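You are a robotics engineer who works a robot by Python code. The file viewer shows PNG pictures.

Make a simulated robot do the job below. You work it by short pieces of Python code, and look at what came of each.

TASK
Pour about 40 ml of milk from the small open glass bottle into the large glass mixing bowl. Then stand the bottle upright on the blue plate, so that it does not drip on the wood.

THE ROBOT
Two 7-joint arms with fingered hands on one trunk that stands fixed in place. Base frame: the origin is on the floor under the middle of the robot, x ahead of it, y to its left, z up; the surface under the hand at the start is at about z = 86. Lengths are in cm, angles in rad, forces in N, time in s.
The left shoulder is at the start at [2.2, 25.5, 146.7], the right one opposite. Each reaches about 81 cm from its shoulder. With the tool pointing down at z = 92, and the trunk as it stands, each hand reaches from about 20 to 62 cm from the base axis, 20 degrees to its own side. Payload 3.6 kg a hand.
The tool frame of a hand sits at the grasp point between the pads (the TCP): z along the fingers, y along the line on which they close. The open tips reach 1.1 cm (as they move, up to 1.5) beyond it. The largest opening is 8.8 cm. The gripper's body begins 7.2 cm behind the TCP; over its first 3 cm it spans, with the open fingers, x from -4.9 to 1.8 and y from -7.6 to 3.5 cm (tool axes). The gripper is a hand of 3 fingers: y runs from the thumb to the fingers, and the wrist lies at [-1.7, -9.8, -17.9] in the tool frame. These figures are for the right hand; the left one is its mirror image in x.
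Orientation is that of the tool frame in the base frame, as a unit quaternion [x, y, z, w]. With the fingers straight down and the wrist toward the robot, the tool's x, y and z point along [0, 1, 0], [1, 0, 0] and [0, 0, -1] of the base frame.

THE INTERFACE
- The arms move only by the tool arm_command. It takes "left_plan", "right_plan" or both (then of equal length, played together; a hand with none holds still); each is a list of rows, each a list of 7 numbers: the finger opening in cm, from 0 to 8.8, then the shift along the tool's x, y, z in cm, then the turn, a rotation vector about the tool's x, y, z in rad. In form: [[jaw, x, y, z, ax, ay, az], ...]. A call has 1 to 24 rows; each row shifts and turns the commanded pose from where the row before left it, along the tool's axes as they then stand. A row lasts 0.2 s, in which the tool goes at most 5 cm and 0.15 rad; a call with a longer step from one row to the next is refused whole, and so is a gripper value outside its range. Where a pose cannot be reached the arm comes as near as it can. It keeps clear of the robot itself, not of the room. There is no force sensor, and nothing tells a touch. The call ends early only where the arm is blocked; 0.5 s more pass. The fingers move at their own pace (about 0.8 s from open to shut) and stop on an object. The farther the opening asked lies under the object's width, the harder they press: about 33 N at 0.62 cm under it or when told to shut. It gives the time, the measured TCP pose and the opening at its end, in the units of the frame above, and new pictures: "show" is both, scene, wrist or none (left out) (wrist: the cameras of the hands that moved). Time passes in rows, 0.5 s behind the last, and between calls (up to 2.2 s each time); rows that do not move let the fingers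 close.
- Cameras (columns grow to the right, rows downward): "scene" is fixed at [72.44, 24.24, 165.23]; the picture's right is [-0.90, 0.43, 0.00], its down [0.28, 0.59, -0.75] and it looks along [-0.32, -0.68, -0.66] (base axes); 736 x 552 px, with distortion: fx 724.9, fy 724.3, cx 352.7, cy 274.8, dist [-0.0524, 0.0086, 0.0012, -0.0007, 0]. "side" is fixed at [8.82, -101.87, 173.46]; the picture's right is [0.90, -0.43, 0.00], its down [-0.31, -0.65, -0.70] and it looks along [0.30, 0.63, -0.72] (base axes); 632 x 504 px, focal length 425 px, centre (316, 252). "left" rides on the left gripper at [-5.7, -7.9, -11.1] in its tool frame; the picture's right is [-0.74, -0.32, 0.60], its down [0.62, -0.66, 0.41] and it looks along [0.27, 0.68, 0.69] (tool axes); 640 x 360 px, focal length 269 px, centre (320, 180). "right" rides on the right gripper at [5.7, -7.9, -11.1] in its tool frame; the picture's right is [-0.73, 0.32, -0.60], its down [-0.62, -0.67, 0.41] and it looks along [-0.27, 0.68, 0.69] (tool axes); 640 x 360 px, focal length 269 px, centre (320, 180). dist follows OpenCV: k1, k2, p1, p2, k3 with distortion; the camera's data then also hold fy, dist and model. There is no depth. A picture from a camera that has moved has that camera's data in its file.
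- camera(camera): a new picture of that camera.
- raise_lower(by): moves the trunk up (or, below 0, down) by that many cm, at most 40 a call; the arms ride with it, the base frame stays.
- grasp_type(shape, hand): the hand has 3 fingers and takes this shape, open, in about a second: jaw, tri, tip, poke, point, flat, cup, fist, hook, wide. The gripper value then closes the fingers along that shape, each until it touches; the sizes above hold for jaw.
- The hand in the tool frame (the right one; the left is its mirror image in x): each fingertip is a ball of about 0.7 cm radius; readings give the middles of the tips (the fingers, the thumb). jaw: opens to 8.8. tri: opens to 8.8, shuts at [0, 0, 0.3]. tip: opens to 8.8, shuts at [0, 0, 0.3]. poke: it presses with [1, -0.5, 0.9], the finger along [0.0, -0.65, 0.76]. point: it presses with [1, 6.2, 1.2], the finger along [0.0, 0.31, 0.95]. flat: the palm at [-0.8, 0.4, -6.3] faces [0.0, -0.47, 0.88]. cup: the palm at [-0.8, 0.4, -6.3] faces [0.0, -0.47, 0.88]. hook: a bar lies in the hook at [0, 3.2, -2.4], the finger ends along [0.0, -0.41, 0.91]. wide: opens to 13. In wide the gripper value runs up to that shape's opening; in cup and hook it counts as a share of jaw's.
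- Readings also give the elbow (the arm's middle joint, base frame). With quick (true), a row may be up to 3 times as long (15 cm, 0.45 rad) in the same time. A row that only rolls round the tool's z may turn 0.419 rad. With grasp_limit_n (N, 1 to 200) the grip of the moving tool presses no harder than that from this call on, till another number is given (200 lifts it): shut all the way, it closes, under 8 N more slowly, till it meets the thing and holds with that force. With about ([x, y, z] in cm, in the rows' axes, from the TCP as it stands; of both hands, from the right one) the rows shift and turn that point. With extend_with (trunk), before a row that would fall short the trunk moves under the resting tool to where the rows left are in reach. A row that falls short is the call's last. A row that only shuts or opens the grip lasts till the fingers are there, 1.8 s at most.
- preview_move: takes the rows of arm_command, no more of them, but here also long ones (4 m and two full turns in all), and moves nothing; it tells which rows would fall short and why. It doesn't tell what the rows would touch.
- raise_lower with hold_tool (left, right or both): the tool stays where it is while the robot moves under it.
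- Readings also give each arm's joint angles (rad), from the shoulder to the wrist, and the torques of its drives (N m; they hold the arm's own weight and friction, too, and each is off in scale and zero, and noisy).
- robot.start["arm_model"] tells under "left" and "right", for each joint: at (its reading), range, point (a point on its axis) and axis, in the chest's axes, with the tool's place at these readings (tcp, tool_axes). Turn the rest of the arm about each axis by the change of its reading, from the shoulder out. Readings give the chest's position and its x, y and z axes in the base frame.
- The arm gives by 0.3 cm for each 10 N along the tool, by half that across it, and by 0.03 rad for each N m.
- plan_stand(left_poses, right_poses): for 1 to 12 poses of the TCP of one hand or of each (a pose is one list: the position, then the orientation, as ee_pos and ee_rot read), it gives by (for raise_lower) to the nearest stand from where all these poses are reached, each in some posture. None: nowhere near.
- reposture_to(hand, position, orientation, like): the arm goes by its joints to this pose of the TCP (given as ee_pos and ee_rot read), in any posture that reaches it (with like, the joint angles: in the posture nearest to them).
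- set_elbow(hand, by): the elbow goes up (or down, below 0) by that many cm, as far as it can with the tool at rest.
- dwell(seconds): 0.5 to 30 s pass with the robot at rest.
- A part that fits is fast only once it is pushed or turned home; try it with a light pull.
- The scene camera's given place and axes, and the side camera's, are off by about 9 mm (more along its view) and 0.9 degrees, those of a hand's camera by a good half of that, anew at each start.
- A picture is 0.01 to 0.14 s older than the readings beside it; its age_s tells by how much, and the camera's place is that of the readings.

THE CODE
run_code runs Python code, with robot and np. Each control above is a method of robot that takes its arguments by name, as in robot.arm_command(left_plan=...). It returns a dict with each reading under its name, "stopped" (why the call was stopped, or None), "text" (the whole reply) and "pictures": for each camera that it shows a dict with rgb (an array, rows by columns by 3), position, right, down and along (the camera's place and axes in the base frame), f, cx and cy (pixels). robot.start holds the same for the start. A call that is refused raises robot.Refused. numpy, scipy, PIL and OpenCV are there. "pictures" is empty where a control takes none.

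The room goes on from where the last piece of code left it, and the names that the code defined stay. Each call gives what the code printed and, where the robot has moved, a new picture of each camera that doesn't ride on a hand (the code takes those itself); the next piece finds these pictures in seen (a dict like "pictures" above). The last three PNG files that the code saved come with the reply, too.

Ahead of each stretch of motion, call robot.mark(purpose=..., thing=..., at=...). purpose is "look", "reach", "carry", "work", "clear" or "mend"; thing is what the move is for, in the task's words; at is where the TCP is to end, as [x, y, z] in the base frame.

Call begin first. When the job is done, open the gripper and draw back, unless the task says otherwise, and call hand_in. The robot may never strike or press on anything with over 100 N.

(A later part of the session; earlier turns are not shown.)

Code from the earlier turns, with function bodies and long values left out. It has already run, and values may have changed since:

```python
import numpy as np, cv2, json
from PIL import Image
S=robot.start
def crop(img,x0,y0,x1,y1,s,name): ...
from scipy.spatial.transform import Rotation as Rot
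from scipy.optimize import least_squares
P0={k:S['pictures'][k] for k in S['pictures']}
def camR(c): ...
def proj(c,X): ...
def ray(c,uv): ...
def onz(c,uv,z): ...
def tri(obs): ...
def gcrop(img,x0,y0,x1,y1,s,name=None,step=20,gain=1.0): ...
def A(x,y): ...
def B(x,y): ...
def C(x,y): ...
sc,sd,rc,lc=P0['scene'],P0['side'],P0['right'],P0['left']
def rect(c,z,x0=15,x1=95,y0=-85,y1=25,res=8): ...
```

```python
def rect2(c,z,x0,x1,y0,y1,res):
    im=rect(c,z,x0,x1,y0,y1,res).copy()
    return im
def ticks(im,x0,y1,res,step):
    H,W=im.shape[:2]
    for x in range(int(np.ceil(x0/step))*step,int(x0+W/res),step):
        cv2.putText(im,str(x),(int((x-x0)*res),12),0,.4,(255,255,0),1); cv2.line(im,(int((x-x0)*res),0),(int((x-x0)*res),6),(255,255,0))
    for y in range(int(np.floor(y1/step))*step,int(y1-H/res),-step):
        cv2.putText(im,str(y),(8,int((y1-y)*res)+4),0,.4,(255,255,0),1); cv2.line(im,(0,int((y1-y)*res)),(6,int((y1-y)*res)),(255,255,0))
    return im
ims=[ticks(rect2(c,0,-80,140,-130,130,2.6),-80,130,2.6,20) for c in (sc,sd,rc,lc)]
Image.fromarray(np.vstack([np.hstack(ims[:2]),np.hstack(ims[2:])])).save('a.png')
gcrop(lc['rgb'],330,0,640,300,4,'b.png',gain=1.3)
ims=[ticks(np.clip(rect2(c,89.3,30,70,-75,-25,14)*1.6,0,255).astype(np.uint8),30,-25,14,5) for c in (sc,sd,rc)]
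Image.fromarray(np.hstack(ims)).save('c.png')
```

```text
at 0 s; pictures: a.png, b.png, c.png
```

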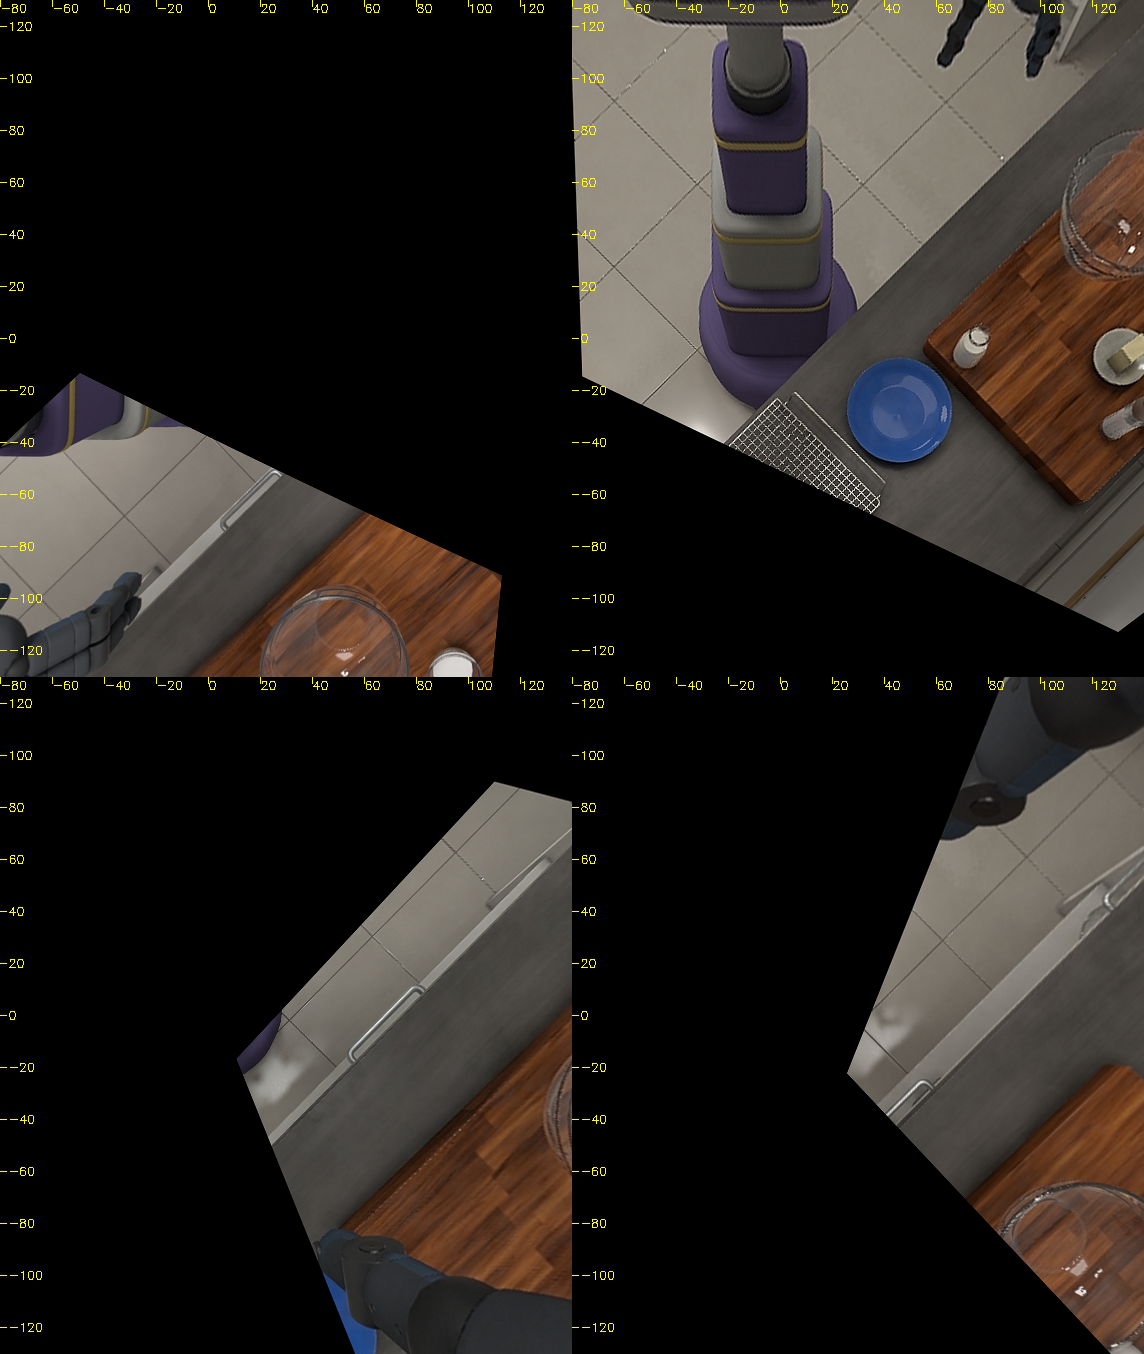

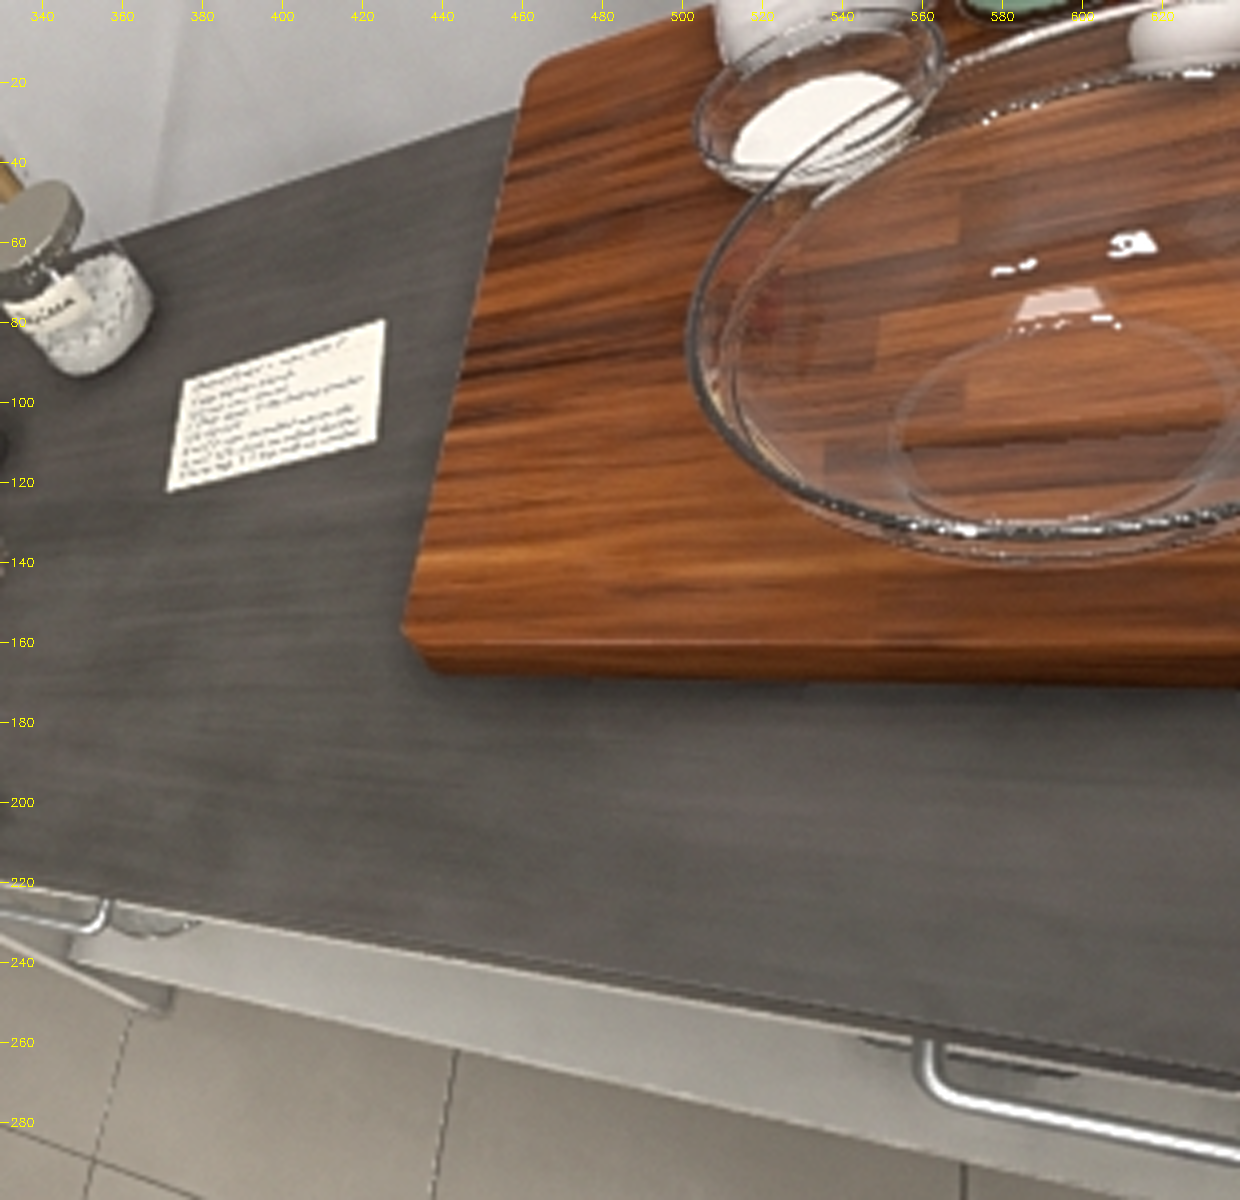

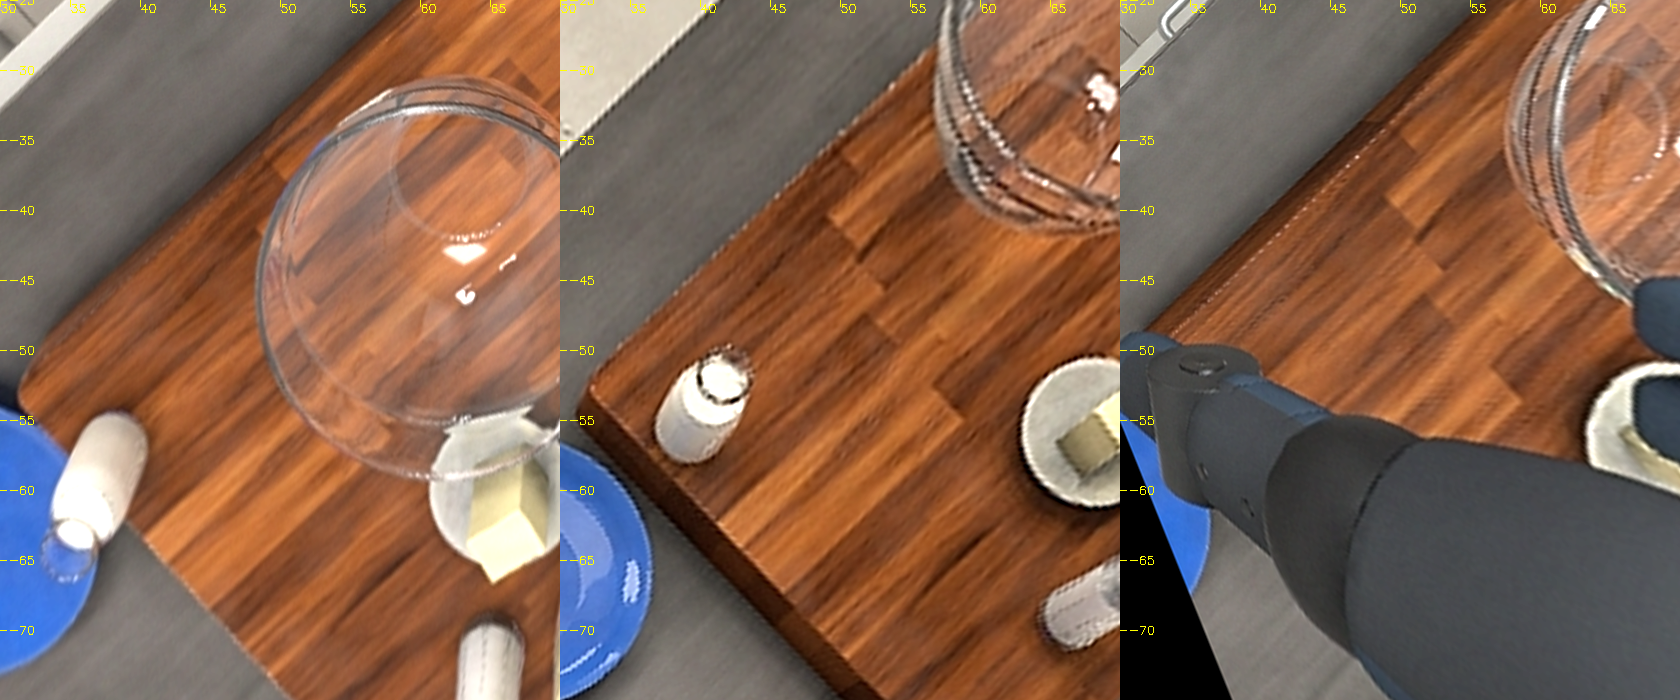

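```python
from scipy.ndimage import gaussian_filter, map_coordinates
# floor line samples
g0=np.array([63.1,30.4]); ga=np.radians(44.5); gp=45.0
def floorpts(c,mask,tolcm=5):
    im=c['rgb'].astype(float); g=gaussian_filter(im.mean(2),0.7); out=[]
    e=[np.array([np.cos(ga),np.sin(ga)]),np.array([-np.sin(ga),np.cos(ga)])]
    for ax in (0,1):
        for k in range(-6,7):
            for t in np.arange(-220,220,4.):
                if abs((t/gp)-round(t/gp))*gp<7: continue
                p=g0+e[ax]*k*gp+e[1-ax]*t
                s=np.arange(-tolcm,tolcm,.05); P=np.c_[p+s[:,None]*e[ax],np.zeros(len(s))]
                if ((P-c['position'])@c['along']).min()<20: continue
                uv=proj(c,P); H,W=g.shape
                if uv.min()<2 or uv[:,0].max()>W-3 or uv[:,1].max()>H-3: continue
                if not mask[uv[:,1].astype(int),uv[:,0].astype(int)].all(): continue
                v=np.mean([map_coordinates(g,proj(c,P+np.r_[e[1-ax]*d,0])[:,::-1].T,order=1) for d in (-1.5,-.75,0,.75,1.5)],0)
                i=np.argmin(v)
                if 15<i<len(s)-15 and np.median(v)-v[i]>6 and v.max()-np.median(v)<14: out.append((ax,k,*uv[i]))
    return np.array(out)
def pm(shape,*polys):
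    m=np.zeros(shape[:2],np.uint8)
    for p in polys: cv2.fillPoly(m,[np.array(p,np.int32)],1)
    return m>0
FL={'scene':floorpts(sc,pm(sc['rgb'].shape,[(412,550),(470,385),(505,372),(520,315),(640,315),(735,400),(735,412),(668,440),(590,520),(548,550)])),
'side':floorpts(sd,pm(sd['rgb'].shape,[(0,225),(15,205),(45,248),(100,240),(115,380),(125,440),(180,465),(160,503),(0,503)],[(200,165),(245,175),(245,210),(310,205),(330,190),(255,325),(215,290),(190,250)])),
'right':floorpts(rc,pm(rc['rgb'].shape,[(0,0),(90,0),(102,160),(115,358),(40,358),(35,290),(0,270)])),
'left':floorpts(lc,pm(lc['rgb'].shape,[(270,240),(638,305),(638,358),(370,358),(350,300),(320,290)]))}
print({k:len(v) for k,v in FL.items()})
def D(x,y): return (330+(x+.5)/4-.5,(y+.5)/4-.5)
def RB(c,i,x,y): return tuple(proj(c,[30+(x-560*i)/14,-25-y/14,89.3])[0])
PTS={ # name:(plane,{cam:uv})
'w1':('b',{'side':RB(sd,1,884,294),'right':RB(rc,2,1446,273)}),
'w2':('b',{'side':RB(sd,1,962,417),'right':RB(rc,2,1521,403),'scene':RB(sc,0,390,438)}),
'w3':('b',{'side':RB(sd,1,828,217),'right':RB(rc,2,1389,201),'scene':RB(sc,0,257,231)}),
'w4':('b',{'side':RB(sd,1,866,315),'right':RB(rc,2,1430,297)}),
'w5':('b',{'side':RB(sd,1,932,385),'right':RB(rc,2,1493,368)}),
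'w6':('b',{'side':RB(sd,1,718,523),'scene':RB(sc,0,147,538)}),
'c1':('c',{'right':C(449,36),'side':B(736,56),'left':D(166,493)}),
'c2':('c',{'right':C(589,182),'side':B(859,178),'left':D(385,319)}),
'c3':('c',{'right':C(539,64),'side':B(856,69),'left':D(184,381)}),
'c4':('c',{'right':C(501,165),'side':B(731,165),'left':D(377,441)}),
'egg':(None,{'scene':A(339,574),'side':B(842,452)}),
'shk':(None,{'scene':A(385,192),'side':B(972,603)}),
'mouth':(None,{'scene':(290+340.5/9-.5,200+362.5/9-.5),'side':(310+447.5/11-.5,290+332.5/11-.5)}),
}
CIR={'bowl':{'scene':[A(*p) for p in [(338,690),(360,610),(450,515),(560,465),(660,452),(780,476),(870,550),(904,650),(880,740),(780,828),(680,866),(580,878),(470,858),(380,795)]],
 'side':[B(*p) for p in [(412,245),(440,185),(500,150),(570,141),(660,158),(730,205),(761,270),(735,330),(680,362),(600,373),(510,355),(440,308)]],
 'right':[C(*p) for p in [(431,290),(450,230),(515,200),(580,214),(660,262),(445,350),(490,425),(560,481),(640,511)]],
 'left':[D(*p) for p in [(692,340),(720,255),(800,165),(900,95),(1050,25),(720,430),(800,490),(900,523),(1020,533),(1150,524)]]},
 'plate':{'scene':[A(*p) for p in [(939,243),(970,188),(1040,152),(1110,142),(1190,155),(1255,195),(1282,252),(1255,308),(1190,344),(1130,353)]],
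 'side':[B(*p) for p in [(90,960),(115,870),(190,800),(280,780),(370,800),(440,865),(469,960),(445,1050),(370,1118),(280,1140),(190,1120),(115,1050)]]}}
TIPS=[]
def E(x,y): return (380+(x+.5)/3-.5,70+(y+.5)/3-.5)
def F(x,y): return (220+(x-780+.5)/4-.5,(y+.5)/4-.5)
TT={h:np.array(S[h+'_ee_pos'])+np.array(S[h+'_fingertips'])@Rot.from_quat(S[h+'_ee_rot']).as_matrix().T for h in ('left','right')}
TIPS=[('scene',TT['left'][0],E(272,803)),('scene',TT['left'][1],E(328,862)),('scene',TT['left'][2],E(684,686)),('scene',TT['right'][0],E(105,252)),('scene',TT['right'][2],E(316,182)),
('side',TT['left'][0],F(1094,229)),('side',TT['left'][2],F(931,248)),('side',TT['right'][1],F(1112,771)),('side',TT['right'][2],F(909,813))]
def adj(c,d):
    R=camR(c); R2=Rot.from_rotvec(d[3:]).as_matrix()@R
    o=dict(c); o['position']=c['position']+d[:3]@R; o['right'],o['down'],o['along']=R2; return o
names=['scene','side','right','left']
def circ_res(c,uv,cen,r):
    P=onz(c,uv,cen[2]); v=P[:,:2]-cen[:2]; n=np.linalg.norm(v,axis=1); u=v/n[:,None]
    Q=np.c_[cen[:2]+u*r,np.full(len(u),cen[2])]; T=Q+np.c_[-u[:,1],u[:,0],0*n]*.01
    q=proj(c,Q); t=proj(c,T)-q; t/=np.linalg.norm(t,axis=1)[:,None]
    d=np.array(uv)-q; return d[:,0]*t[:,1]-d[:,1]*t[:,0]
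pn=list(PTS)
def unpack(x):
    cams={n:adj(P0[n],x[6*i:6*i+6]) for i,n in enumerate(names)}
    return cams,x[24:28],x[28],x[29],x[30:34],x[34:38],x[38:].reshape(-1,3)
def res(x):
    cams,g,zb,zc,bw,pl,X=unpack(x); r=[]
    for i,n in enumerate(names):
        s=1 if i<2 else .55
        r+=list(x[6*i:6*i+3]/(np.array([.45,.45,.7])*s))+list(x[6*i+3:6*i+6]/(np.radians(.55)*s))
        f=FL[n]
        if len(f):
            P=onz(cams[n],f[:,2:],0)[:,:2]-g[:2]; e=np.array([[np.cos(g[2]),np.sin(g[2])],[-np.sin(g[2]),np.cos(g[2])]])
            r+=list(((P*e[f[:,0].astype(int)]).sum(1)-f[:,1]*g[3])/.5)
    for n,T,uv in TIPS: r+=list((proj(cams[n],T)[0]-uv)/1.5)
    for k,p in zip(pn,X):
        pla,ob=PTS[k]
        if pla: r.append((p[2]-(zb if pla=='b' else zc))/.02)
        for n,uv in ob.items(): r+=list((proj(cams[n],p)[0]-uv)/.6)
    for k,cc in (('bowl',bw),('plate',pl)):
        for n,uv in CIR[k].items(): r+=list(circ_res(cams[n],uv,cc[:3],cc[3])/.8)
    r.append((zc-86)/.5)
    return np.array(r)
x0=np.r_[np.zeros(24),g0,ga,gp,89.3,86,63,-35,99,11.5,27,-65,88,10,np.concatenate([tri([(P0[n],uv) for n,uv in PTS[k][1].items()])[0] for k in pn])]
sol=least_squares(res,x0,loss='soft_l1'); cams,g,zb,zc,bw,pl,X=unpack(sol.x)
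np.set_printoptions(precision=3,suppress=True,linewidth=160)
print(np.sqrt(np.mean(sol.fun**2)),sol.x[:24].reshape(4,6)*[1,1,1,57.3,57.3,57.3]); print(g,zb,zc,bw,pl); print(dict(zip(pn,X)))
cov=np.linalg.inv(sol.jac.T@sol.jac); print(np.sqrt(np.diag(cov))[[28,29,-3,-2,-1]])
for n,T,uv in TIPS: print(n,proj(cams[n],T)[0]-uv)
```

```text
{'scene': 29, 'side': 61, 'right': 28, 'left': 31}
0.500558987752982 [[ 0.283 -0.478 -1.071  0.478  0.25   1.076]
 [ 0.043 -0.559  0.047 -0.09   0.194  0.133]
 [ 0.392  0.119 -0.023  0.206 -0.455  0.114]
 [ 0.393 -0.042  0.893 -0.112  0.25   0.167]]
[63.399 28.553  0.787 45.243] 90.01051411100428 85.87165956760465 [ 63.349 -35.075  99.882  11.292] [ 27.194 -64.508  87.962   9.998]
{'w1': array([ 53.09 , -45.276,  90.009]), 'w2': array([ 58.602, -54.402,  90.011]), 'w3': array([ 48.969, -40.078,  90.013]), 'w4': array([ 51.869, -46.913,  90.011]), 'w5': array([ 56.434, -51.967,  90.011]), 'w6': array([ 41.443, -61.843,  90.009]), 'c1': array([99.74 , -6.409, 85.871]), 'c2': array([ 98.495, -24.737,  85.873]), 'c3': array([107.99 , -12.719,  85.873]), 'c4': array([ 90.274, -18.543,  85.87 ]), 'egg': array([ 73.271, -51.744,  92.145]), 'shk': array([ 66.034, -68.47 , 100.664]), 'mouth': array([ 39.117, -55.209,  96.576])}
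[0.16  0.219 0.167 0.219 0.168]
scene [ 1.386 -1.841]
scene [ 0.253 -0.117]
scene [-0.266  0.562]
scene [-0.735  0.347]
scene [-0.625  0.095]
side [ 0.282 -0.195]
side [ 0.5   -0.301]
side [0.523 0.867]
side [1.15  0.334]
at 0 s; pictures: none, as the robot has not moved
```

```python
def Rz(a): return Rot.from_rotvec([0,0,np.radians(a)]).as_matrix()
def graspR(al,be):
    al,be=np.radians([al,be]); z=np.array([np.cos(al)*np.cos(be),np.sin(al)*np.cos(be),-np.sin(be)]); y=np.array([np.sin(al),-np.cos(al),0]); return np.c_[np.cross(y,z),y,z]
def tiltR(daz,th):
    a=np.radians(daz); return Rot.from_rotvec(np.radians(th)*np.array([-np.sin(a),np.cos(a),0])).as_matrix()
def pose(r): return np.array(r['right_ee_pos'],float),Rot.from_quat(r['right_ee_rot']).as_matrix()
def rows(p0,R0,path):
    out=[]
    for p,R,j in path:
        out.append([float(j),*map(float,R0.T@(p-p0)),*map(float,Rot.from_matrix(R0.T@R).as_rotvec())]); p0,R0=p,R
    return out
AM=S['arm_model']['right']
def fk(q,chest=S):
    T=np.eye(4); pts=[]
    for i in range(7):
        a=np.array(AM['axis'][i]);a=a/np.linalg.norm(a);p=np.array(AM['point'][i]); pts.append(T[:3,:3]@p+T[:3,3])
        R=Rot.from_rotvec(a*(q[i]-AM['at'][i])).as_matrix(); M=np.eye(4); M[:3,:3]=R; M[:3,3]=p-R@p; T=T@M
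    Cm=np.array(chest['chest axes']).T; c=np.array(chest['chest position'])
    return c+Cm@(T[:3,:3]@AM['tcp']+T[:3,3]),Cm@T[:3,:3]@np.array(AM['tool_axes']).T,c+np.array(pts)@Cm.T
lo,hi=np.array(AM['range']).T
def ik(p,R,q0,chest=S):
    def f(q):
        a,b,_=fk(q,chest); return np.r_[a-p,20*Rot.from_matrix(b.T@R).as_rotvec(),.05*(q-q0)]
    s=least_squares(f,np.clip(q0,lo+1e-3,hi-1e-3),bounds=(lo,hi)); return s.x,np.linalg.norm(s.fun[:6])
def interp(a,b,t): return a[0]+(b[0]-a[0])*t,a[1]@Rot.from_rotvec(t*Rot.from_matrix(a[1].T@b[1]).as_rotvec()).as_matrix()
BOT=np.array([39.12,-55.2,90.0]); p0,R0=pose(S)
def seq(al,alb,alp,phi,be=30):
    Rg=graspR(al,be); pg=BOT+[0,0,3.1]
    d=np.array([np.cos(np.radians(alb+phi)),np.sin(np.radians(alb+phi)),0]); lip=np.r_[bw[:2],0]-2*d
    return [(pg-7*Rg[:,2],Rg),(pg,Rg),(pg+[0,0,12],Rg),(lip-4*d+[0,0,107],graspR(alb,be)),(lip-4*d+[0,0,104.5],tiltR(alb+phi,40)@graspR(alb,be)),(lip-4*d+[0,0,104],tiltR(alb+phi,80)@graspR(alb,be)),(lip-4*d+[0,0,107],graspR(alb,be)),(np.array([30,-62,101.]),graspR(alp,be)),(np.array([27.2,-64.5,89.5]),graspR(alp,be))]
for args in [(-5,15,-20,45),(0,20,-15,55)]:
    W=seq(*args); q=np.array(S['right_joint angles']); prev=(p0,R0)
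    for w in W:
        for t in np.linspace(0,1,7)[1:]: q,e=ik(*interp(prev,w,t),q)
        prev=w; pts=fk(q)[2]; print(w[0],q,round(e,2),'elbow',pts[3],'wrist',pts[5])
    print(robot.preview_move(right_plan=rows(p0,R0,[(p,R,8.8) for p,R in W]))['text'])
```

```text
[ 33.081 -54.672  96.6  ] [-0.394  0.372  0.151  1.452 -1.062 -0.546  3.002] 0.0 elbow [ -6.4   -37.267 118.955] wrist [ 17.656 -43.511 104.105]
[ 39.12 -55.2   93.1 ] [-0.036  0.092  0.549  1.112 -1.568 -0.192  3.002] 0.09 elbow [  3.391 -29.891 115.7  ] wrist [ 23.722 -44.044 100.717]
[ 39.12 -55.2  105.1 ] [-0.297  0.345  0.273  1.683 -0.6   -0.645  2.394] 0.0 elbow [ -3.795 -36.792 118.088] wrist [ 23.693 -44.04  112.602]
[ 60.349 -40.271 107.   ] [ 0.291  0.293 -0.103  1.248 -0.539 -0.568  2.193] 0.0 elbow [ 13.414 -34.217 118.78 ] wrist [ 42.035 -35.06  114.502]
[ 60.349 -40.271 104.5  ] [ 0.419  0.257 -0.296  1.076 -0.876 -0.873  1.94 ] 0.0 elbow [ 16.965 -32.593 120.002] wrist [ 44.989 -29.944 113.231]
[ 60.349 -40.271 104.   ] [ 0.611  0.162 -0.511  0.681 -1.173 -1.097  1.715] 0.0 elbow [ 21.945 -29.108 122.659] wrist [ 47.647 -25.34  109.876]
[ 60.349 -40.271 107.   ] [ 0.29   0.285 -0.09   1.248 -0.539 -0.564  2.179] 0.0 elbow [ 13.411 -34.007 118.714] wrist [ 42.035 -35.06  114.502]
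[ 30. -62. 101.] [-0.344  0.206  0.494  1.565 -0.8   -0.573  2.563] 0.0 elbow [ -5.747 -33.229 117.386] wrist [ 17.988 -47.227 108.503]
[ 27.2 -64.5  89.5] [-0.069  0.099  0.859  1.03  -1.571 -0.141  3.002] 1.74 elbow [  1.793 -30.769 115.815] wrist [ 15.752 -49.957  99.229]
right hand would fall short: row 9 (row 9: joint 7 at its end (1 is at the shoulder); short by 3.8 cm and 0.0 rad; another posture of the arm reaches the last pose; with extend_with the robot looks for a place from which the rows are in reach)
right fingertips at the last pose, as now bent (base frame): [[26.1, -69.4, 90.4], [25.1, -69.1, 88.6], [28.9, -59.6, 89.6]]
[ 33.058 -55.2    96.6  ] [-0.403  0.364  0.219  1.426 -1.115 -0.394  3.002] 0.0 elbow [ -6.694 -37.215 119.025] wrist [ 16.718 -45.426 104.105]
[ 39.12 -55.2   93.1 ] [-0.056  0.123  0.548  1.115 -1.571 -0.101  3.002] 0.27 elbow [  2.771 -30.842 115.831] wrist [ 22.875 -45.424 100.953]
[ 39.12 -55.2  105.1 ] [-0.352  0.476  0.201  1.674 -0.569 -0.608  2.5  ] 0.0 elbow [ -4.749 -40.33  119.98 ] wrist [ 22.779 -45.427 112.603]
[ 61.796 -40.871 107.   ] [ 0.356  0.408 -0.243  1.161 -0.428 -0.491  2.239] 0.0 elbow [ 14.78  -37.241 120.525] wrist [ 43.098 -37.276 114.502]
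[ 61.796 -40.871 104.5  ] [ 0.441  0.331 -0.4    0.984 -1.013 -0.717  2.186] 0.0 elbow [ 17.22  -34.576 120.756] wrist [ 44.429 -32.309 111.126]
[ 61.796 -40.871 104.   ] [ 0.592  0.242 -0.641  0.614 -1.404 -0.96   2.077] 0.0 elbow [ 21.127 -31.27  122.423] wrist [ 45.302 -29.049 106.649]
[ 61.796 -40.871 107.   ] [ 0.36   0.422 -0.267  1.161 -0.432 -0.498  2.268] 0.0 elbow [ 14.817 -37.568 120.693] wrist [ 43.098 -37.276 114.502]
[ 30. -62. 101.] [-0.43   0.341  0.388  1.558 -0.782 -0.567  2.705] 0.0 elbow [ -7.623 -36.965 119.235] wrist [ 16.746 -48.331 108.503]
[ 27.2 -64.5  89.5] [-0.097  0.124  0.85   1.032 -1.571 -0.059  3.002] 1.96 elbow [  0.958 -31.532 115.977] wrist [ 14.676 -50.982  99.494]
right hand would fall short: row 2 (row 2: joint 7 at its end (1 is at the shoulder); short by 0.5 cm and 0.0 rad; another posture of the arm reaches the last pose; with extend_with the robot looks for a place from which the rows are in reach)
right fingertips at the last pose, as now bent (base frame): [[26.5, -69.5, 90.4], [25.5, -69.2, 88.7], [28.5, -59.5, 89.6]]
at 0 s; pictures: scene, side
```

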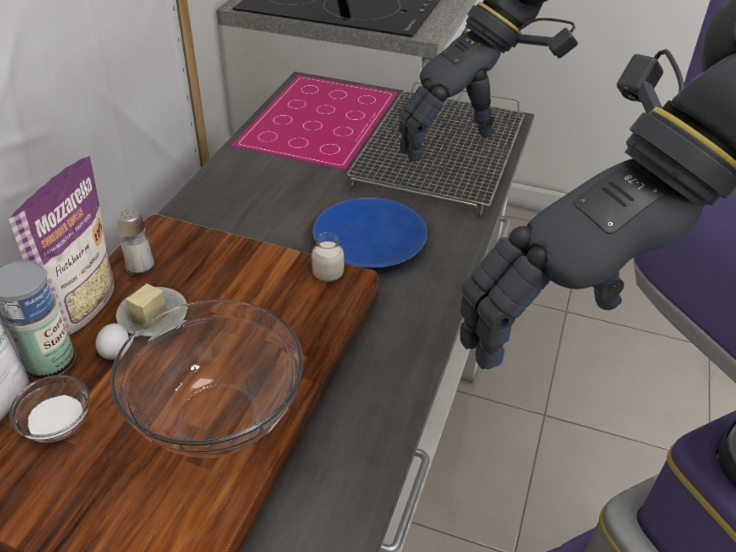

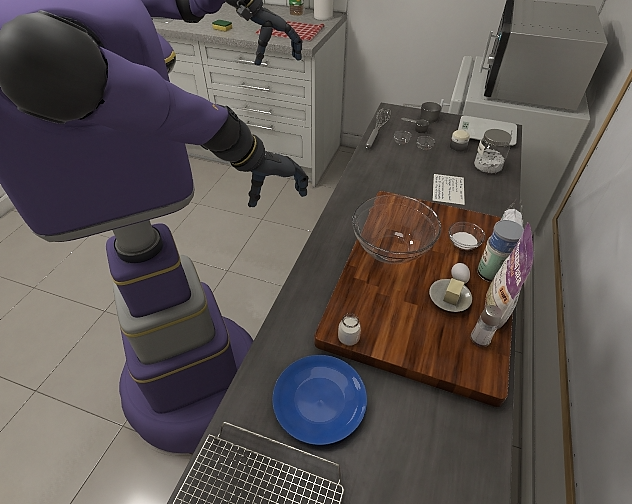

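```python
def chest(dz): return {'chest axes':S['chest axes'],'chest position':np.array(S['chest position'])+[0,0,dz]}
for dz,args in [(0,(-25,10,-45,45)),(0,(-35,0,-55,50)),(-12,(-10,10,-25,45)),(-12,(-25,5,-35,50))]:
    print('dz',dz,args)
    W=seq(*args); q=np.array(S['right_joint angles']); prev=(p0+[0,0,dz],R0); ch=chest(dz)
    for w in W:
        for t in np.linspace(0,1,7)[1:]: q,e=ik(*interp(prev,w,t),q,ch)
        prev=w; pts=fk(q,ch)[2]; print(w[0],q,round(e,2),'elbow',pts[3].round(0),'wrist',pts[5].round(0))
    print(robot.preview_move(right_plan=rows(p0,R0,[(p-[0,0,dz],R,8.8) for p,R in W]))['text'])
```

```text
dz 0 (-25, 10, -45, 45)
[ 33.626 -52.638  96.6  ] [-0.259  0.295  0.016  1.454 -0.996 -1.009  3.002] 0.0 elbow [ -3. -35. 117.] wrist [ 23. -37. 104.]
[ 39.12 -55.2   93.1 ] [ 0.09  -0.008  0.572  1.054 -1.564 -0.552  3.002] 0.05 elbow [  7. -27. 116.] wrist [ 28. -39. 101.]
[ 39.12 -55.2  105.1 ] [-0.005 -0.108  0.582  1.64  -0.974 -0.687  2.246] 0.0 elbow [  4. -24. 115.] wrist [ 28. -39. 113.]
[ 59.908 -39.99  107.   ] [ 0.3    0.039  0.206  1.264 -0.678 -0.515  1.963] 0.0 elbow [ 14. -27. 118.] wrist [ 42. -33. 115.]
[ 59.908 -39.99  104.5  ] [ 0.414  0.033  0.048  1.053 -1.167 -0.791  1.85 ] 0.0 elbow [ 17. -27. 119.] wrist [ 46. -28. 113.]
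[ 59.908 -39.99  104.   ] [ 0.636  0.018 -0.16   0.568 -1.51  -1.069  1.729] 0.0 elbow [ 23. -26. 123.] wrist [ 49. -24. 110.]
[ 59.908 -39.99  107.   ] [ 0.298  0.049  0.191  1.264 -0.679 -0.522  1.981] 0.0 elbow [ 14. -28. 118.] wrist [ 42. -33. 115.]
[ 30. -62. 101.] [-0.001 -0.076  0.728  1.485 -1.184 -0.793  2.591] 0.0 elbow [  4. -25. 115.] wrist [ 25. -44. 109.]
[ 27.2 -64.5  89.5] [ 0.114  0.023  0.923  0.967 -1.571 -0.55   3.002] 1.67 elbow [  7. -29. 116.] wrist [ 23. -47.  99.]
right hand would fall short: row 9 (row 9: joint 7 at its end (1 is at the shoulder); short by 3.7 cm and 0.0 rad; another posture of the arm reaches the last pose; with extend_with the robot looks for a place from which the rows are in reach)
right fingertips at the last pose, as now bent (base frame): [[24.0, -68.5, 90.4], [23.3, -67.8, 88.6], [30.8, -60.8, 89.6]]
dz 0 (-35, 0, -55, 50)
[ 34.154 -51.723  96.6  ] [-0.156  0.2    0.035  1.394 -1.039 -1.161  3.002] 0.0 elbow [  0. -32. 116.] wrist [ 26. -34. 104.]
[ 39.12 -55.2   93.1 ] [ 0.176 -0.044  0.611  1.001 -1.571 -0.715  3.002] 0.47 elbow [ 10. -26. 116.] wrist [ 31. -38. 101.]
[ 39.12 -55.2  105.1 ] [ 0.126 -0.207  0.672  1.574 -1.223 -0.753  2.377] 0.0 elbow [  8. -21. 116.] wrist [ 31. -38. 113.]
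[ 59.492 -39.671 107.   ] [ 0.366 -0.151  0.389  1.236 -1.056 -0.536  2.119] 0.0 elbow [ 16. -22. 119.] wrist [ 43. -30. 115.]
[ 59.492 -39.671 104.5  ] [ 0.485 -0.098  0.216  0.922 -1.525 -0.85   2.06 ] 0.0 elbow [ 19. -23. 120.] wrist [ 47. -26. 112.]
[ 59.492 -39.671 104.   ] [ 0.801 -0.05   0.014  0.194 -1.81  -1.183  2.009] 0.56 elbow [ 26. -24. 127.] wrist [ 49. -23. 109.]
[ 59.492 -39.671 107.   ] [ 0.355 -0.125  0.345  1.236 -1.04  -0.563  2.149] 0.0 elbow [ 15. -23. 118.] wrist [ 43. -30. 115.]
[ 30. -62. 101.] [ 0.115 -0.099  0.77   1.401 -1.323 -0.928  2.694] 0.0 elbow [  8. -24. 116.] wrist [ 29. -43. 109.]
[ 27.2 -64.5  89.5] [ 0.2    0.018  0.963  0.92  -1.571 -0.7    3.002] 2.15 elbow [ 10. -28. 116.] wrist [ 25. -46. 100.]
right hand would fall short: row 2, 6, 9 (row 2: joint 7 at its end (1 is at the shoulder); short by 0.7 cm and 0.0 rad; another posture of the arm reaches the last pose; with extend_with the robot looks for a place from which the rows are in reach)
right fingertips at the last pose, as now bent (base frame): [[23.4, -67.9, 90.4], [22.8, -67.1, 88.7], [31.3, -61.5, 89.6]]
dz -12 (-10, 10, -25, 45)
[ 33.15  -54.147  96.6  ] [ 1.844  1.863 -2.566  2.137 -0.017 -0.997  3.002] 8.51 elbow [ -4. -56. 130.] wrist [ 18. -47. 114.]
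[ 39.12 -55.2   93.1 ] [-0.271  0.81  -0.235  1.683 -0.573 -1.059  3.002] 0.0 elbow [ -1. -48. 113.] wrist [ 25. -43. 101.]
[ 39.12 -55.2  105.1 ] [-0.426  1.03  -0.009  2.059 -0.285 -1.275  2.852] 0.0 elbow [ -2. -52. 119.] wrist [ 25. -43. 113.]
[ 59.908 -39.99  107.   ] [ 0.428  0.65  -0.488  1.631 -0.255 -1.098  2.392] 0.0 elbow [ 15. -43. 112.] wrist [ 42. -33. 115.]
[ 59.908 -39.99  104.5  ] [ 0.621  0.589 -0.747  1.47  -0.39  -1.396  1.937] 0.0 elbow [ 20. -41. 114.] wrist [ 46. -28. 113.]
[ 59.908 -39.99  104.   ] [ 0.785  0.476 -1.003  1.214 -0.553 -1.569  1.495] 0.0 elbow [ 24. -38. 115.] wrist [ 49. -24. 110.]
[ 59.908 -39.99  107.   ] [ 0.417  0.633 -0.462  1.631 -0.263 -1.093  2.37 ] 0.0 elbow [ 15. -43. 112.] wrist [ 42. -33. 115.]
[ 30. -62. 101.] [-0.649  0.794  0.237  1.993 -0.415 -1.247  2.88 ] 0.0 elbow [ -9. -48. 116.] wrist [ 19. -46. 109.]
[ 27.2 -64.5  89.5] [-0.511  0.55   0.202  1.573 -0.724 -0.882  3.002] 0.0 elbow [ -8. -42. 110.] wrist [ 17. -49.  97.]
right hand would fall short: row 1, 2, 3, 4, 5 (row 1: joint 7 at its end (1 is at the shoulder); short by 7.8 cm and 0.733 rad; another posture of the arm reaches the last pose; with extend_with the robot looks for a place from which the rows are in reach)
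right fingertips at the last pose, as now bent (base frame): [[25.6, -69.3, 102.4], [24.7, -68.9, 100.7], [29.3, -59.7, 101.6]]
dz -12 (-25, 5, -35, 50)
[ 33.626 -52.638  96.6  ] [-0.344  0.776 -0.231  1.944 -0.554 -1.498  3.002] 0.0 elbow [ -3. -47. 112.] wrist [ 23. -37. 104.]
[ 39.12 -55.2   93.1 ] [-0.125  0.712 -0.296  1.64  -0.555 -1.342  2.999] 0.0 elbow [  2. -45. 110.] wrist [ 28. -39. 101.]
[ 39.12 -55.2  105.1 ] [-0.183  0.872 -0.13   2.014 -0.354 -1.575  2.792] 0.0 elbow [  1. -49. 114.] wrist [ 28. -39. 113.]
[ 59.908 -39.99  107.   ] [ 0.453  0.609 -0.505  1.613 -0.313 -1.191  2.436] 0.0 elbow [ 16. -42. 112.] wrist [ 43. -32. 115.]
[ 59.908 -39.99  104.5  ] [ 0.629  0.548 -0.763  1.425 -0.476 -1.444  2.002] 0.0 elbow [ 20. -40. 113.] wrist [ 46. -27. 112.]
[ 59.908 -39.99  104.   ] [ 0.774  0.451 -1.016  1.166 -0.643 -1.579  1.568] 0.0 elbow [ 24. -37. 115.] wrist [ 48. -24. 108.]
[ 59.908 -39.99  107.   ] [ 0.443  0.594 -0.482  1.613 -0.323 -1.185  2.418] 0.0 elbow [ 16. -42. 112.] wrist [ 43. -32. 115.]
[ 30. -62. 101.] [-0.507  0.787  0.14   1.968 -0.413 -1.467  2.904] 0.0 elbow [ -6. -48. 114.] wrist [ 22. -45. 109.]
[ 27.2 -64.5  89.5] [-0.422  0.528  0.158  1.562 -0.695 -1.084  3.002] 0.0 elbow [ -6. -42. 109.] wrist [ 19. -47.  97.]
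every row is in reach
right fingertips at the last pose, as now bent (base frame): [[24.8, -69.0, 102.4], [24.0, -68.4, 100.7], [30.1, -60.2, 101.6]]
at 0 s; pictures: scene, side
```

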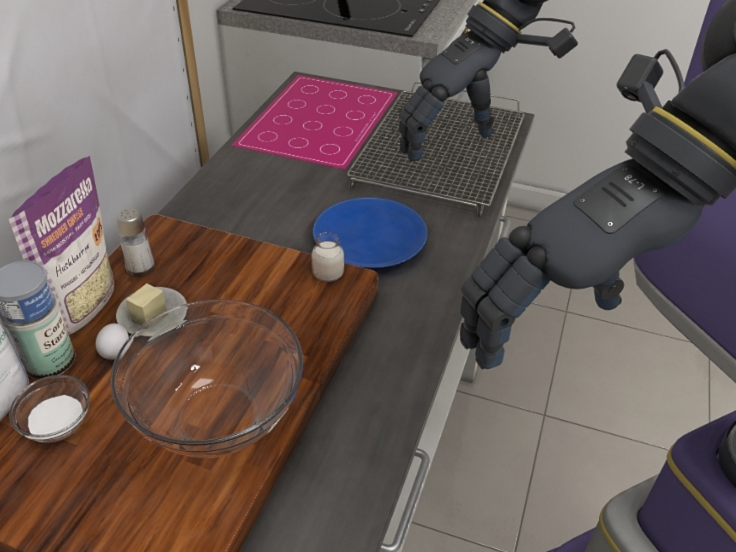

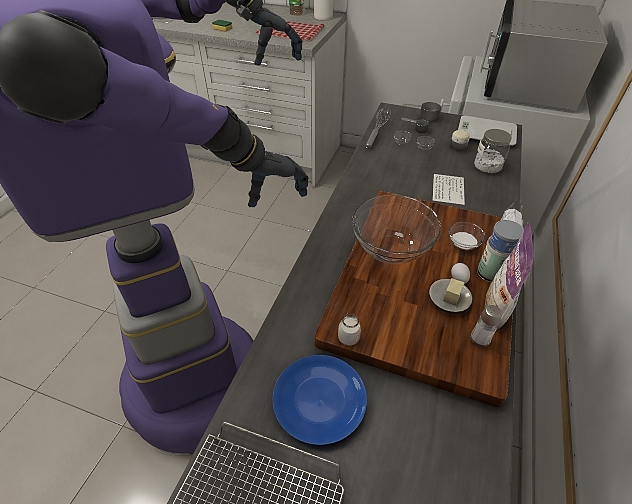

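```python
for dz,args in [(0,(-10,10,-25,45)),(0,(20,25,0,45)),(-10,(-15,10,-25,45)),(-10,(20,25,10,45))]:
    print('dz',dz,args)
    W=seq(*args); ch=chest(dz); q,e=ik(*W[0],np.array([-.3,.5,0,1.5,1.6,.7,.2]),ch); prev=W[0]
    for w in W:
        for t in np.linspace(0,1,7)[1:]: q,e=ik(*interp(prev,w,t),q,ch)
        prev=w; pts=fk(q,ch)[2]; print(w[0],q,round(e,2),'elbow',pts[3].round(0),'wrist',pts[5].round(0))
    print(robot.preview_move(right_plan=rows(p0,R0,[(p-[0,0,dz],R,8.8) for p,R in W]))['text'])
    print(robot.plan_stand(right_poses=[[*map(float,p),*map(float,Rot.from_matrix(R).as_quat())] for p,R in W])['text'])
```

```text
dz 0 (-10, 10, -25, 45)
[ 33.15  -54.147  96.6  ] [-0.377  0.442  0.012  1.467  2.149  0.748 -0.075] 0.0 elbow [ -6. -39. 119.] wrist [ 19. -42. 104.]
[ 39.12 -55.2   93.1 ] [-0.101  0.413 -0.06   1.106  2.023  0.664  0.046] 0.0 elbow [  2. -38. 118.] wrist [ 25. -43. 101.]
[ 39.12 -55.2  105.1 ] [-0.304  0.564  0.028  1.683  2.494  0.905 -0.402] 0.0 elbow [ -3. -42. 121.] wrist [ 25. -43. 113.]
[ 59.908 -39.99  107.   ] [ 0.319  0.389 -0.316  1.264  2.539  0.747 -0.661] 0.0 elbow [ 14. -36. 120.] wrist [ 42. -33. 115.]
[ 59.908 -39.99  104.5  ] [ 0.485  0.325 -0.518  1.052  2.376  1.058 -1.062] 0.0 elbow [ 18. -34. 121.] wrist [ 46. -28. 113.]
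[ 59.908 -39.99  104.   ] [ 0.702  0.157 -0.725  0.567  2.164  1.226 -1.353] 0.0 elbow [ 24. -28. 124.] wrist [ 49. -24. 110.]
[ 59.908 -39.99  107.   ] [ 0.314  0.373 -0.291  1.264  2.532  0.737 -0.683] 0.0 elbow [ 14. -36. 120.] wrist [ 42. -33. 115.]
[ 30. -62. 101.] [-0.408  0.449  0.206  1.563  2.365  0.89  -0.241] 0.0 elbow [ -6. -40. 120.] wrist [ 19. -46. 108.]
[ 27.2 -64.5  89.5] [-0.182  0.437  0.064  0.887  1.895  0.675  0.376] 0.0 elbow [ -0. -39. 118.] wrist [ 17. -49.  97.]
right hand would fall short: row 9 (row 9: joint 7 at its end (1 is at the shoulder); short by 3.6 cm and 0.0 rad; another posture of the arm reaches the last pose; with extend_with the robot looks for a place from which the rows are in reach)
right fingertips at the last pose, as now bent (base frame): [[25.6, -69.3, 90.4], [24.7, -68.9, 88.7], [29.3, -59.8, 89.6]]
by: -20.0
dz 0 (20, 25, 0, 45)
[ 33.423 -57.273  96.6  ] [-0.392  0.844 -0.245  1.216  1.456  0.43   0.882] 0.0 elbow [ -3. -48. 126.] wrist [ 15. -54. 104.]
[ 39.12 -55.2   93.1 ] [-0.093  0.725 -0.406  0.951  1.322  0.41   0.96 ] 0.0 elbow [  2. -45. 122.] wrist [ 20. -52. 101.]
[ 39.12 -55.2  105.1 ] [-0.438  1.028 -0.197  1.567  2.228  0.467  0.219] 0.0 elbow [ -2. -52. 130.] wrist [ 20. -52. 113.]
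[ 61.297 -40.713 107.   ] [ 0.474  0.671 -0.723  1.176  2.726  0.511 -0.455] 0.0 elbow [ 16. -43. 125.] wrist [ 42. -39. 114.]
[ 61.297 -40.713 104.5  ] [ 0.607  0.583 -0.945  1.085  2.627  0.882 -0.903] 0.0 elbow [ 19. -41. 125.] wrist [ 44. -33. 113.]
[ 61.297 -40.713 104.   ] [ 0.722  0.404 -1.144  0.809  2.439  1.126 -1.283] 0.0 elbow [ 23. -35. 125.] wrist [ 46. -28. 110.]
[ 61.297 -40.713 107.   ] [ 0.459  0.657 -0.684  1.176  2.731  0.503 -0.493] 0.0 elbow [ 16. -43. 124.] wrist [ 42. -39. 115.]
[ 30. -62. 101.] [-0.601  0.921 -0.115  1.494  2.217  0.686  0.353] 0.0 elbow [ -6. -50. 129.] wrist [ 14. -52. 108.]
[ 27.2 -64.5  89.5] [-0.174  0.71  -0.465  0.708  1.526  0.629  1.1  ] 0.0 elbow [  0. -45. 122.] wrist [ 11. -55.  97.]
right hand would fall short: row 1, 2, 3, 4, 5 (row 1: joint 7 at its end (1 is at the shoulder); short by 15.1 cm and 0.75 rad; another posture of the arm reaches the last pose; with extend_with the robot looks for a place from which the rows are in reach)
right fingertips at the last pose, as now bent (base frame): [[27.8, -69.4, 90.4], [26.9, -69.4, 88.6], [27.2, -59.2, 89.6]]
by: -20.0
dz -10 (-15, 10, -25, 45)
[ 33.264 -53.631  96.6  ] [-0.488  0.562  0.046  1.892  2.459  1.075 -0.331] 0.0 elbow [ -8. -42. 112.] wrist [ 20. -40. 104.]
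[ 39.12 -55.2   93.1 ] [-0.241  0.538 -0.038  1.598  2.432  0.98  -0.312] 0.0 elbow [ -2. -41. 110.] wrist [ 26. -42. 101.]
[ 39.12 -55.2  105.1 ] [-0.322  0.677  0.098  1.999  2.708  1.235 -0.567] 0.0 elbow [ -3. -45. 113.] wrist [ 26. -42. 113.]
[ 59.908 -39.99  107.   ] [ 0.351  0.516 -0.33   1.583  2.799  1.011 -0.864] 0.0 elbow [ 14. -40. 112.] wrist [ 42. -33. 115.]
[ 59.908 -39.99  104.5  ] [ 0.528  0.485 -0.583  1.418  2.622  1.307 -1.272] 0.0 elbow [ 18. -39. 113.] wrist [ 46. -28. 113.]
[ 59.908 -39.99  104.   ] [ 0.692  0.394 -0.831  1.145  2.432  1.478 -1.677] 0.0 elbow [ 22. -36. 115.] wrist [ 49. -24. 110.]
[ 59.908 -39.99  107.   ] [ 0.343  0.495 -0.303  1.583  2.791  1.004 -0.89 ] 0.0 elbow [ 14. -40. 111.] wrist [ 42. -33. 115.]
[ 30. -62. 101.] [-0.535  0.532  0.332  1.931  2.623  1.087 -0.488] 0.0 elbow [ -9. -42. 113.] wrist [ 19. -46. 109.]
[ 27.2 -64.5  89.5] [-0.448  0.447  0.266  1.485  2.322  0.779 -0.172] 0.0 elbow [ -7. -40. 110.] wrist [ 17. -49.  97.]
every row is in reach
right fingertips at the last pose, as now bent (base frame): [[25.6, -69.3, 100.4], [24.7, -68.9, 98.7], [29.3, -59.7, 99.6]]
by: -20.0
dz -10 (20, 25, 10, 45)
[ 33.423 -57.273  96.6  ] [-0.755  0.941  0.141  1.658  2.081  0.358  0.283] 0.0 elbow [ -8. -51. 122.] wrist [ 15. -54. 104.]
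[ 39.12 -55.2   93.1 ] [-0.407  0.889 -0.115  1.487  2.149  0.361  0.154] 0.0 elbow [ -3. -50. 117.] wrist [ 20. -52. 101.]
[ 39.12 -55.2  105.1 ] [-0.898  1.248  0.249  1.889  2.593  0.574  0.053] 0.0 elbow [ -3. -55. 129.] wrist [ 20. -52. 113.]
[ 61.297 -40.713 107.   ] [ 1.151  0.994 -1.746  1.481  2.862  0.754  0.117] 1.54 elbow [ 20. -50. 128.] wrist [ 42. -39. 113.]
[ 61.297 -40.713 104.5  ] [ 0.368  0.21  -0.005  1.445  2.594  0.803 -1.872] 0.0 elbow [ 16. -32. 109.] wrist [ 44. -33. 113.]
[ 61.297 -40.713 104.   ] [ 0.434  0.223 -0.231  1.281  2.104  0.922 -1.988] 0.0 elbow [ 17. -32. 110.] wrist [ 46. -28. 110.]
[ 61.297 -40.713 107.   ] [ 1.138  0.995 -1.727  1.481  2.862  0.753  0.106] 1.54 elbow [ 20. -50. 128.] wrist [ 42. -39. 113.]
[ 30. -62. 101.] [ 1.09   1.651 -2.265  1.787  2.308  0.936  0.813] 0.0 elbow [  1. -57. 135.] wrist [ 12. -55. 108.]
[ 27.2 -64.5  89.5] [ 0.742  1.208 -2.373  1.28   2.353  1.163  1.28 ] 0.0 elbow [  9. -54. 126.] wrist [  9. -58.  97.]
right hand would fall short: row 1, 2, 3, 4, 5 (row 1: joint 3, 7 at its end (1 is at the shoulder); short by 8.3 cm and 0.524 rad; another posture of the arm reaches the last pose; with extend_with the robot looks for a place from which the rows are in reach)
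right fingertips at the last pose, as now bent (base frame): [[28.7, -69.2, 100.4], [27.7, -69.4, 98.6], [26.3, -59.3, 99.6]]
by: -20.0
at 0 s; pictures: scene, side
```

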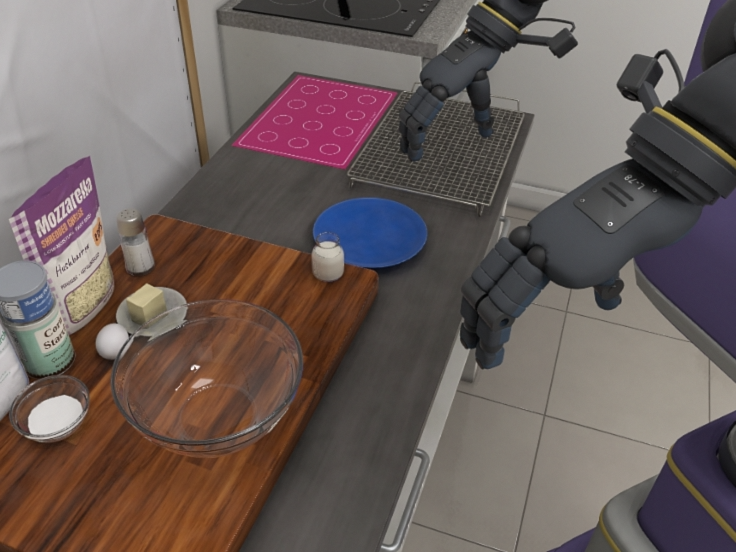

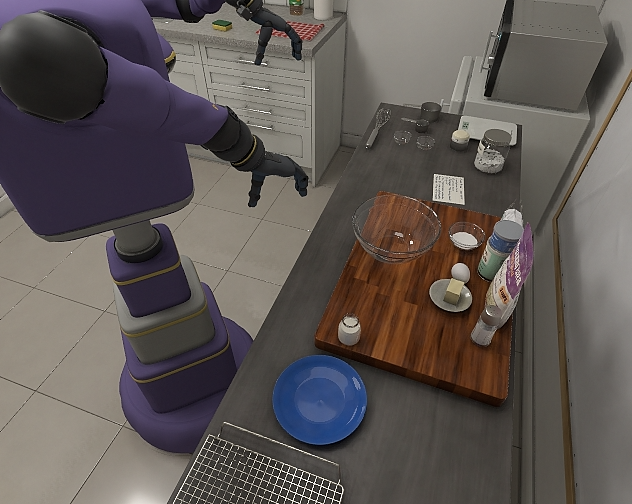

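```python
W=seq(-10,18,-25,45)
for p,R in W: print(p,robot.plan_stand(right_poses=[[*map(float,p),*map(float,Rot.from_matrix(R).as_quat())]])['text'])
Rg=graspR(-10,30); pg=BOT+[0,0,3.1]
pre=pg-10*Rg[:,2]+[0,0,3]
qs=np.array(S['right_joint angles']); qp,e=ik(pre,Rg,np.array([-.35,.6,0,1.5,2.1,.75,-.1])); print(pre,qp,e)
for t in np.linspace(0,1,11):
    p,R,pts=fk(qs+(qp-qs)*t); print(round(t,1),p.round(1),'tips z',(p+np.array([[0,5.1,.3],[0,-5.2,.1]])@R.T)[:,2].round(1),'elbow',pts[3].round(0),'cam',(p+R@[5.7,-7.9,-11.1]).round(0))
def handcam(p,R,base=None):
    c=dict(base or P0['right']); Rc=camR(c)@R0; pc=R0.T@(c['position']-p0)
    c['position']=p+R@pc; c['right'],c['down'],c['along']=Rc@R.T; return c
for pp in (pre,pg-5*Rg[:,2],pg):
    print(proj(handcam(pp,Rg),[BOT,BOT+[0,0,4.7],BOT+[0,0,6.6]]).round(0).tolist())
```

```text
[ 33.15  -54.147  96.6  ] by: 0.0
[ 39.12 -55.2   93.1 ] by: -10.0
[ 39.12 -55.2  105.1 ] by: 0.0
[ 60.625 -40.421 107.   ] by: -10.0
[ 60.625 -40.421 104.5  ] by: -10.0
[ 60.625 -40.421 104.   ] by: -20.0
[ 60.625 -40.421 107.   ] by: -10.0
[ 30. -62. 101.] by: 0.0
[ 27.2 -64.5  89.5] by: -10.0
[ 30.591 -53.696 101.1  ] [-0.543  0.526  0.03   1.723  2.284  0.864 -0.146] 9.63057687954368e-05
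0.0 [ 30.2 -38.  121.9] tips z [121.6 121.8] elbow [  3. -55. 158.] cam [ 22. -32. 133.]
0.1 [ 31.  -33.2 120.2] tips z [119.7 120.2] elbow [  4. -56. 153.] cam [ 23. -31. 132.]
0.2 [ 32.4 -29.  119.9] tips z [119.7 119.7] elbow [  5. -57. 149.] cam [ 24. -30. 132.]
0.3 [ 34.6 -26.  120.8] tips z [121.1 120.1] elbow [  5. -57. 144.] cam [ 26. -30. 132.]
0.4 [ 37.4 -25.  122.2] tips z [123.1 121. ] elbow [  4. -56. 140.] cam [ 27. -30. 132.]
0.5 [ 40.4 -26.3 123.2] tips z [124.5 121.6] elbow [  3. -55. 136.] cam [ 29. -31. 131.]
0.6 [ 43.  -30.1 122.9] tips z [124.3 121.3] elbow [  1. -53. 132.] cam [ 30. -33. 129.]
0.7 [ 44.2 -35.9 120.6] tips z [121.8 119.3] elbow [ -1. -51. 129.] cam [ 30. -36. 126.]
0.8 [ 43.  -42.7 115.9] tips z [116.7 115.1] elbow [ -4. -48. 126.] cam [ 30. -39. 122.]
0.9 [ 38.6 -49.1 109.2] tips z [109.4 108.8] elbow [ -7. -45. 124.] cam [ 29. -42. 117.]
1.0 [ 30.6 -53.7 101.1] tips z [100.9 101. ] elbow [ -9. -41. 122.] cam [ 25. -45. 112.]
[[280.0, 306.0], [256.0, 279.0], [244.0, 266.0]]
[[297.0, 280.0], [268.0, 240.0], [253.0, 220.0]]
[[341.0, 267.0], [314.0, 215.0], [300.0, 187.0]]
at 0 s; pictures: scene, side
```

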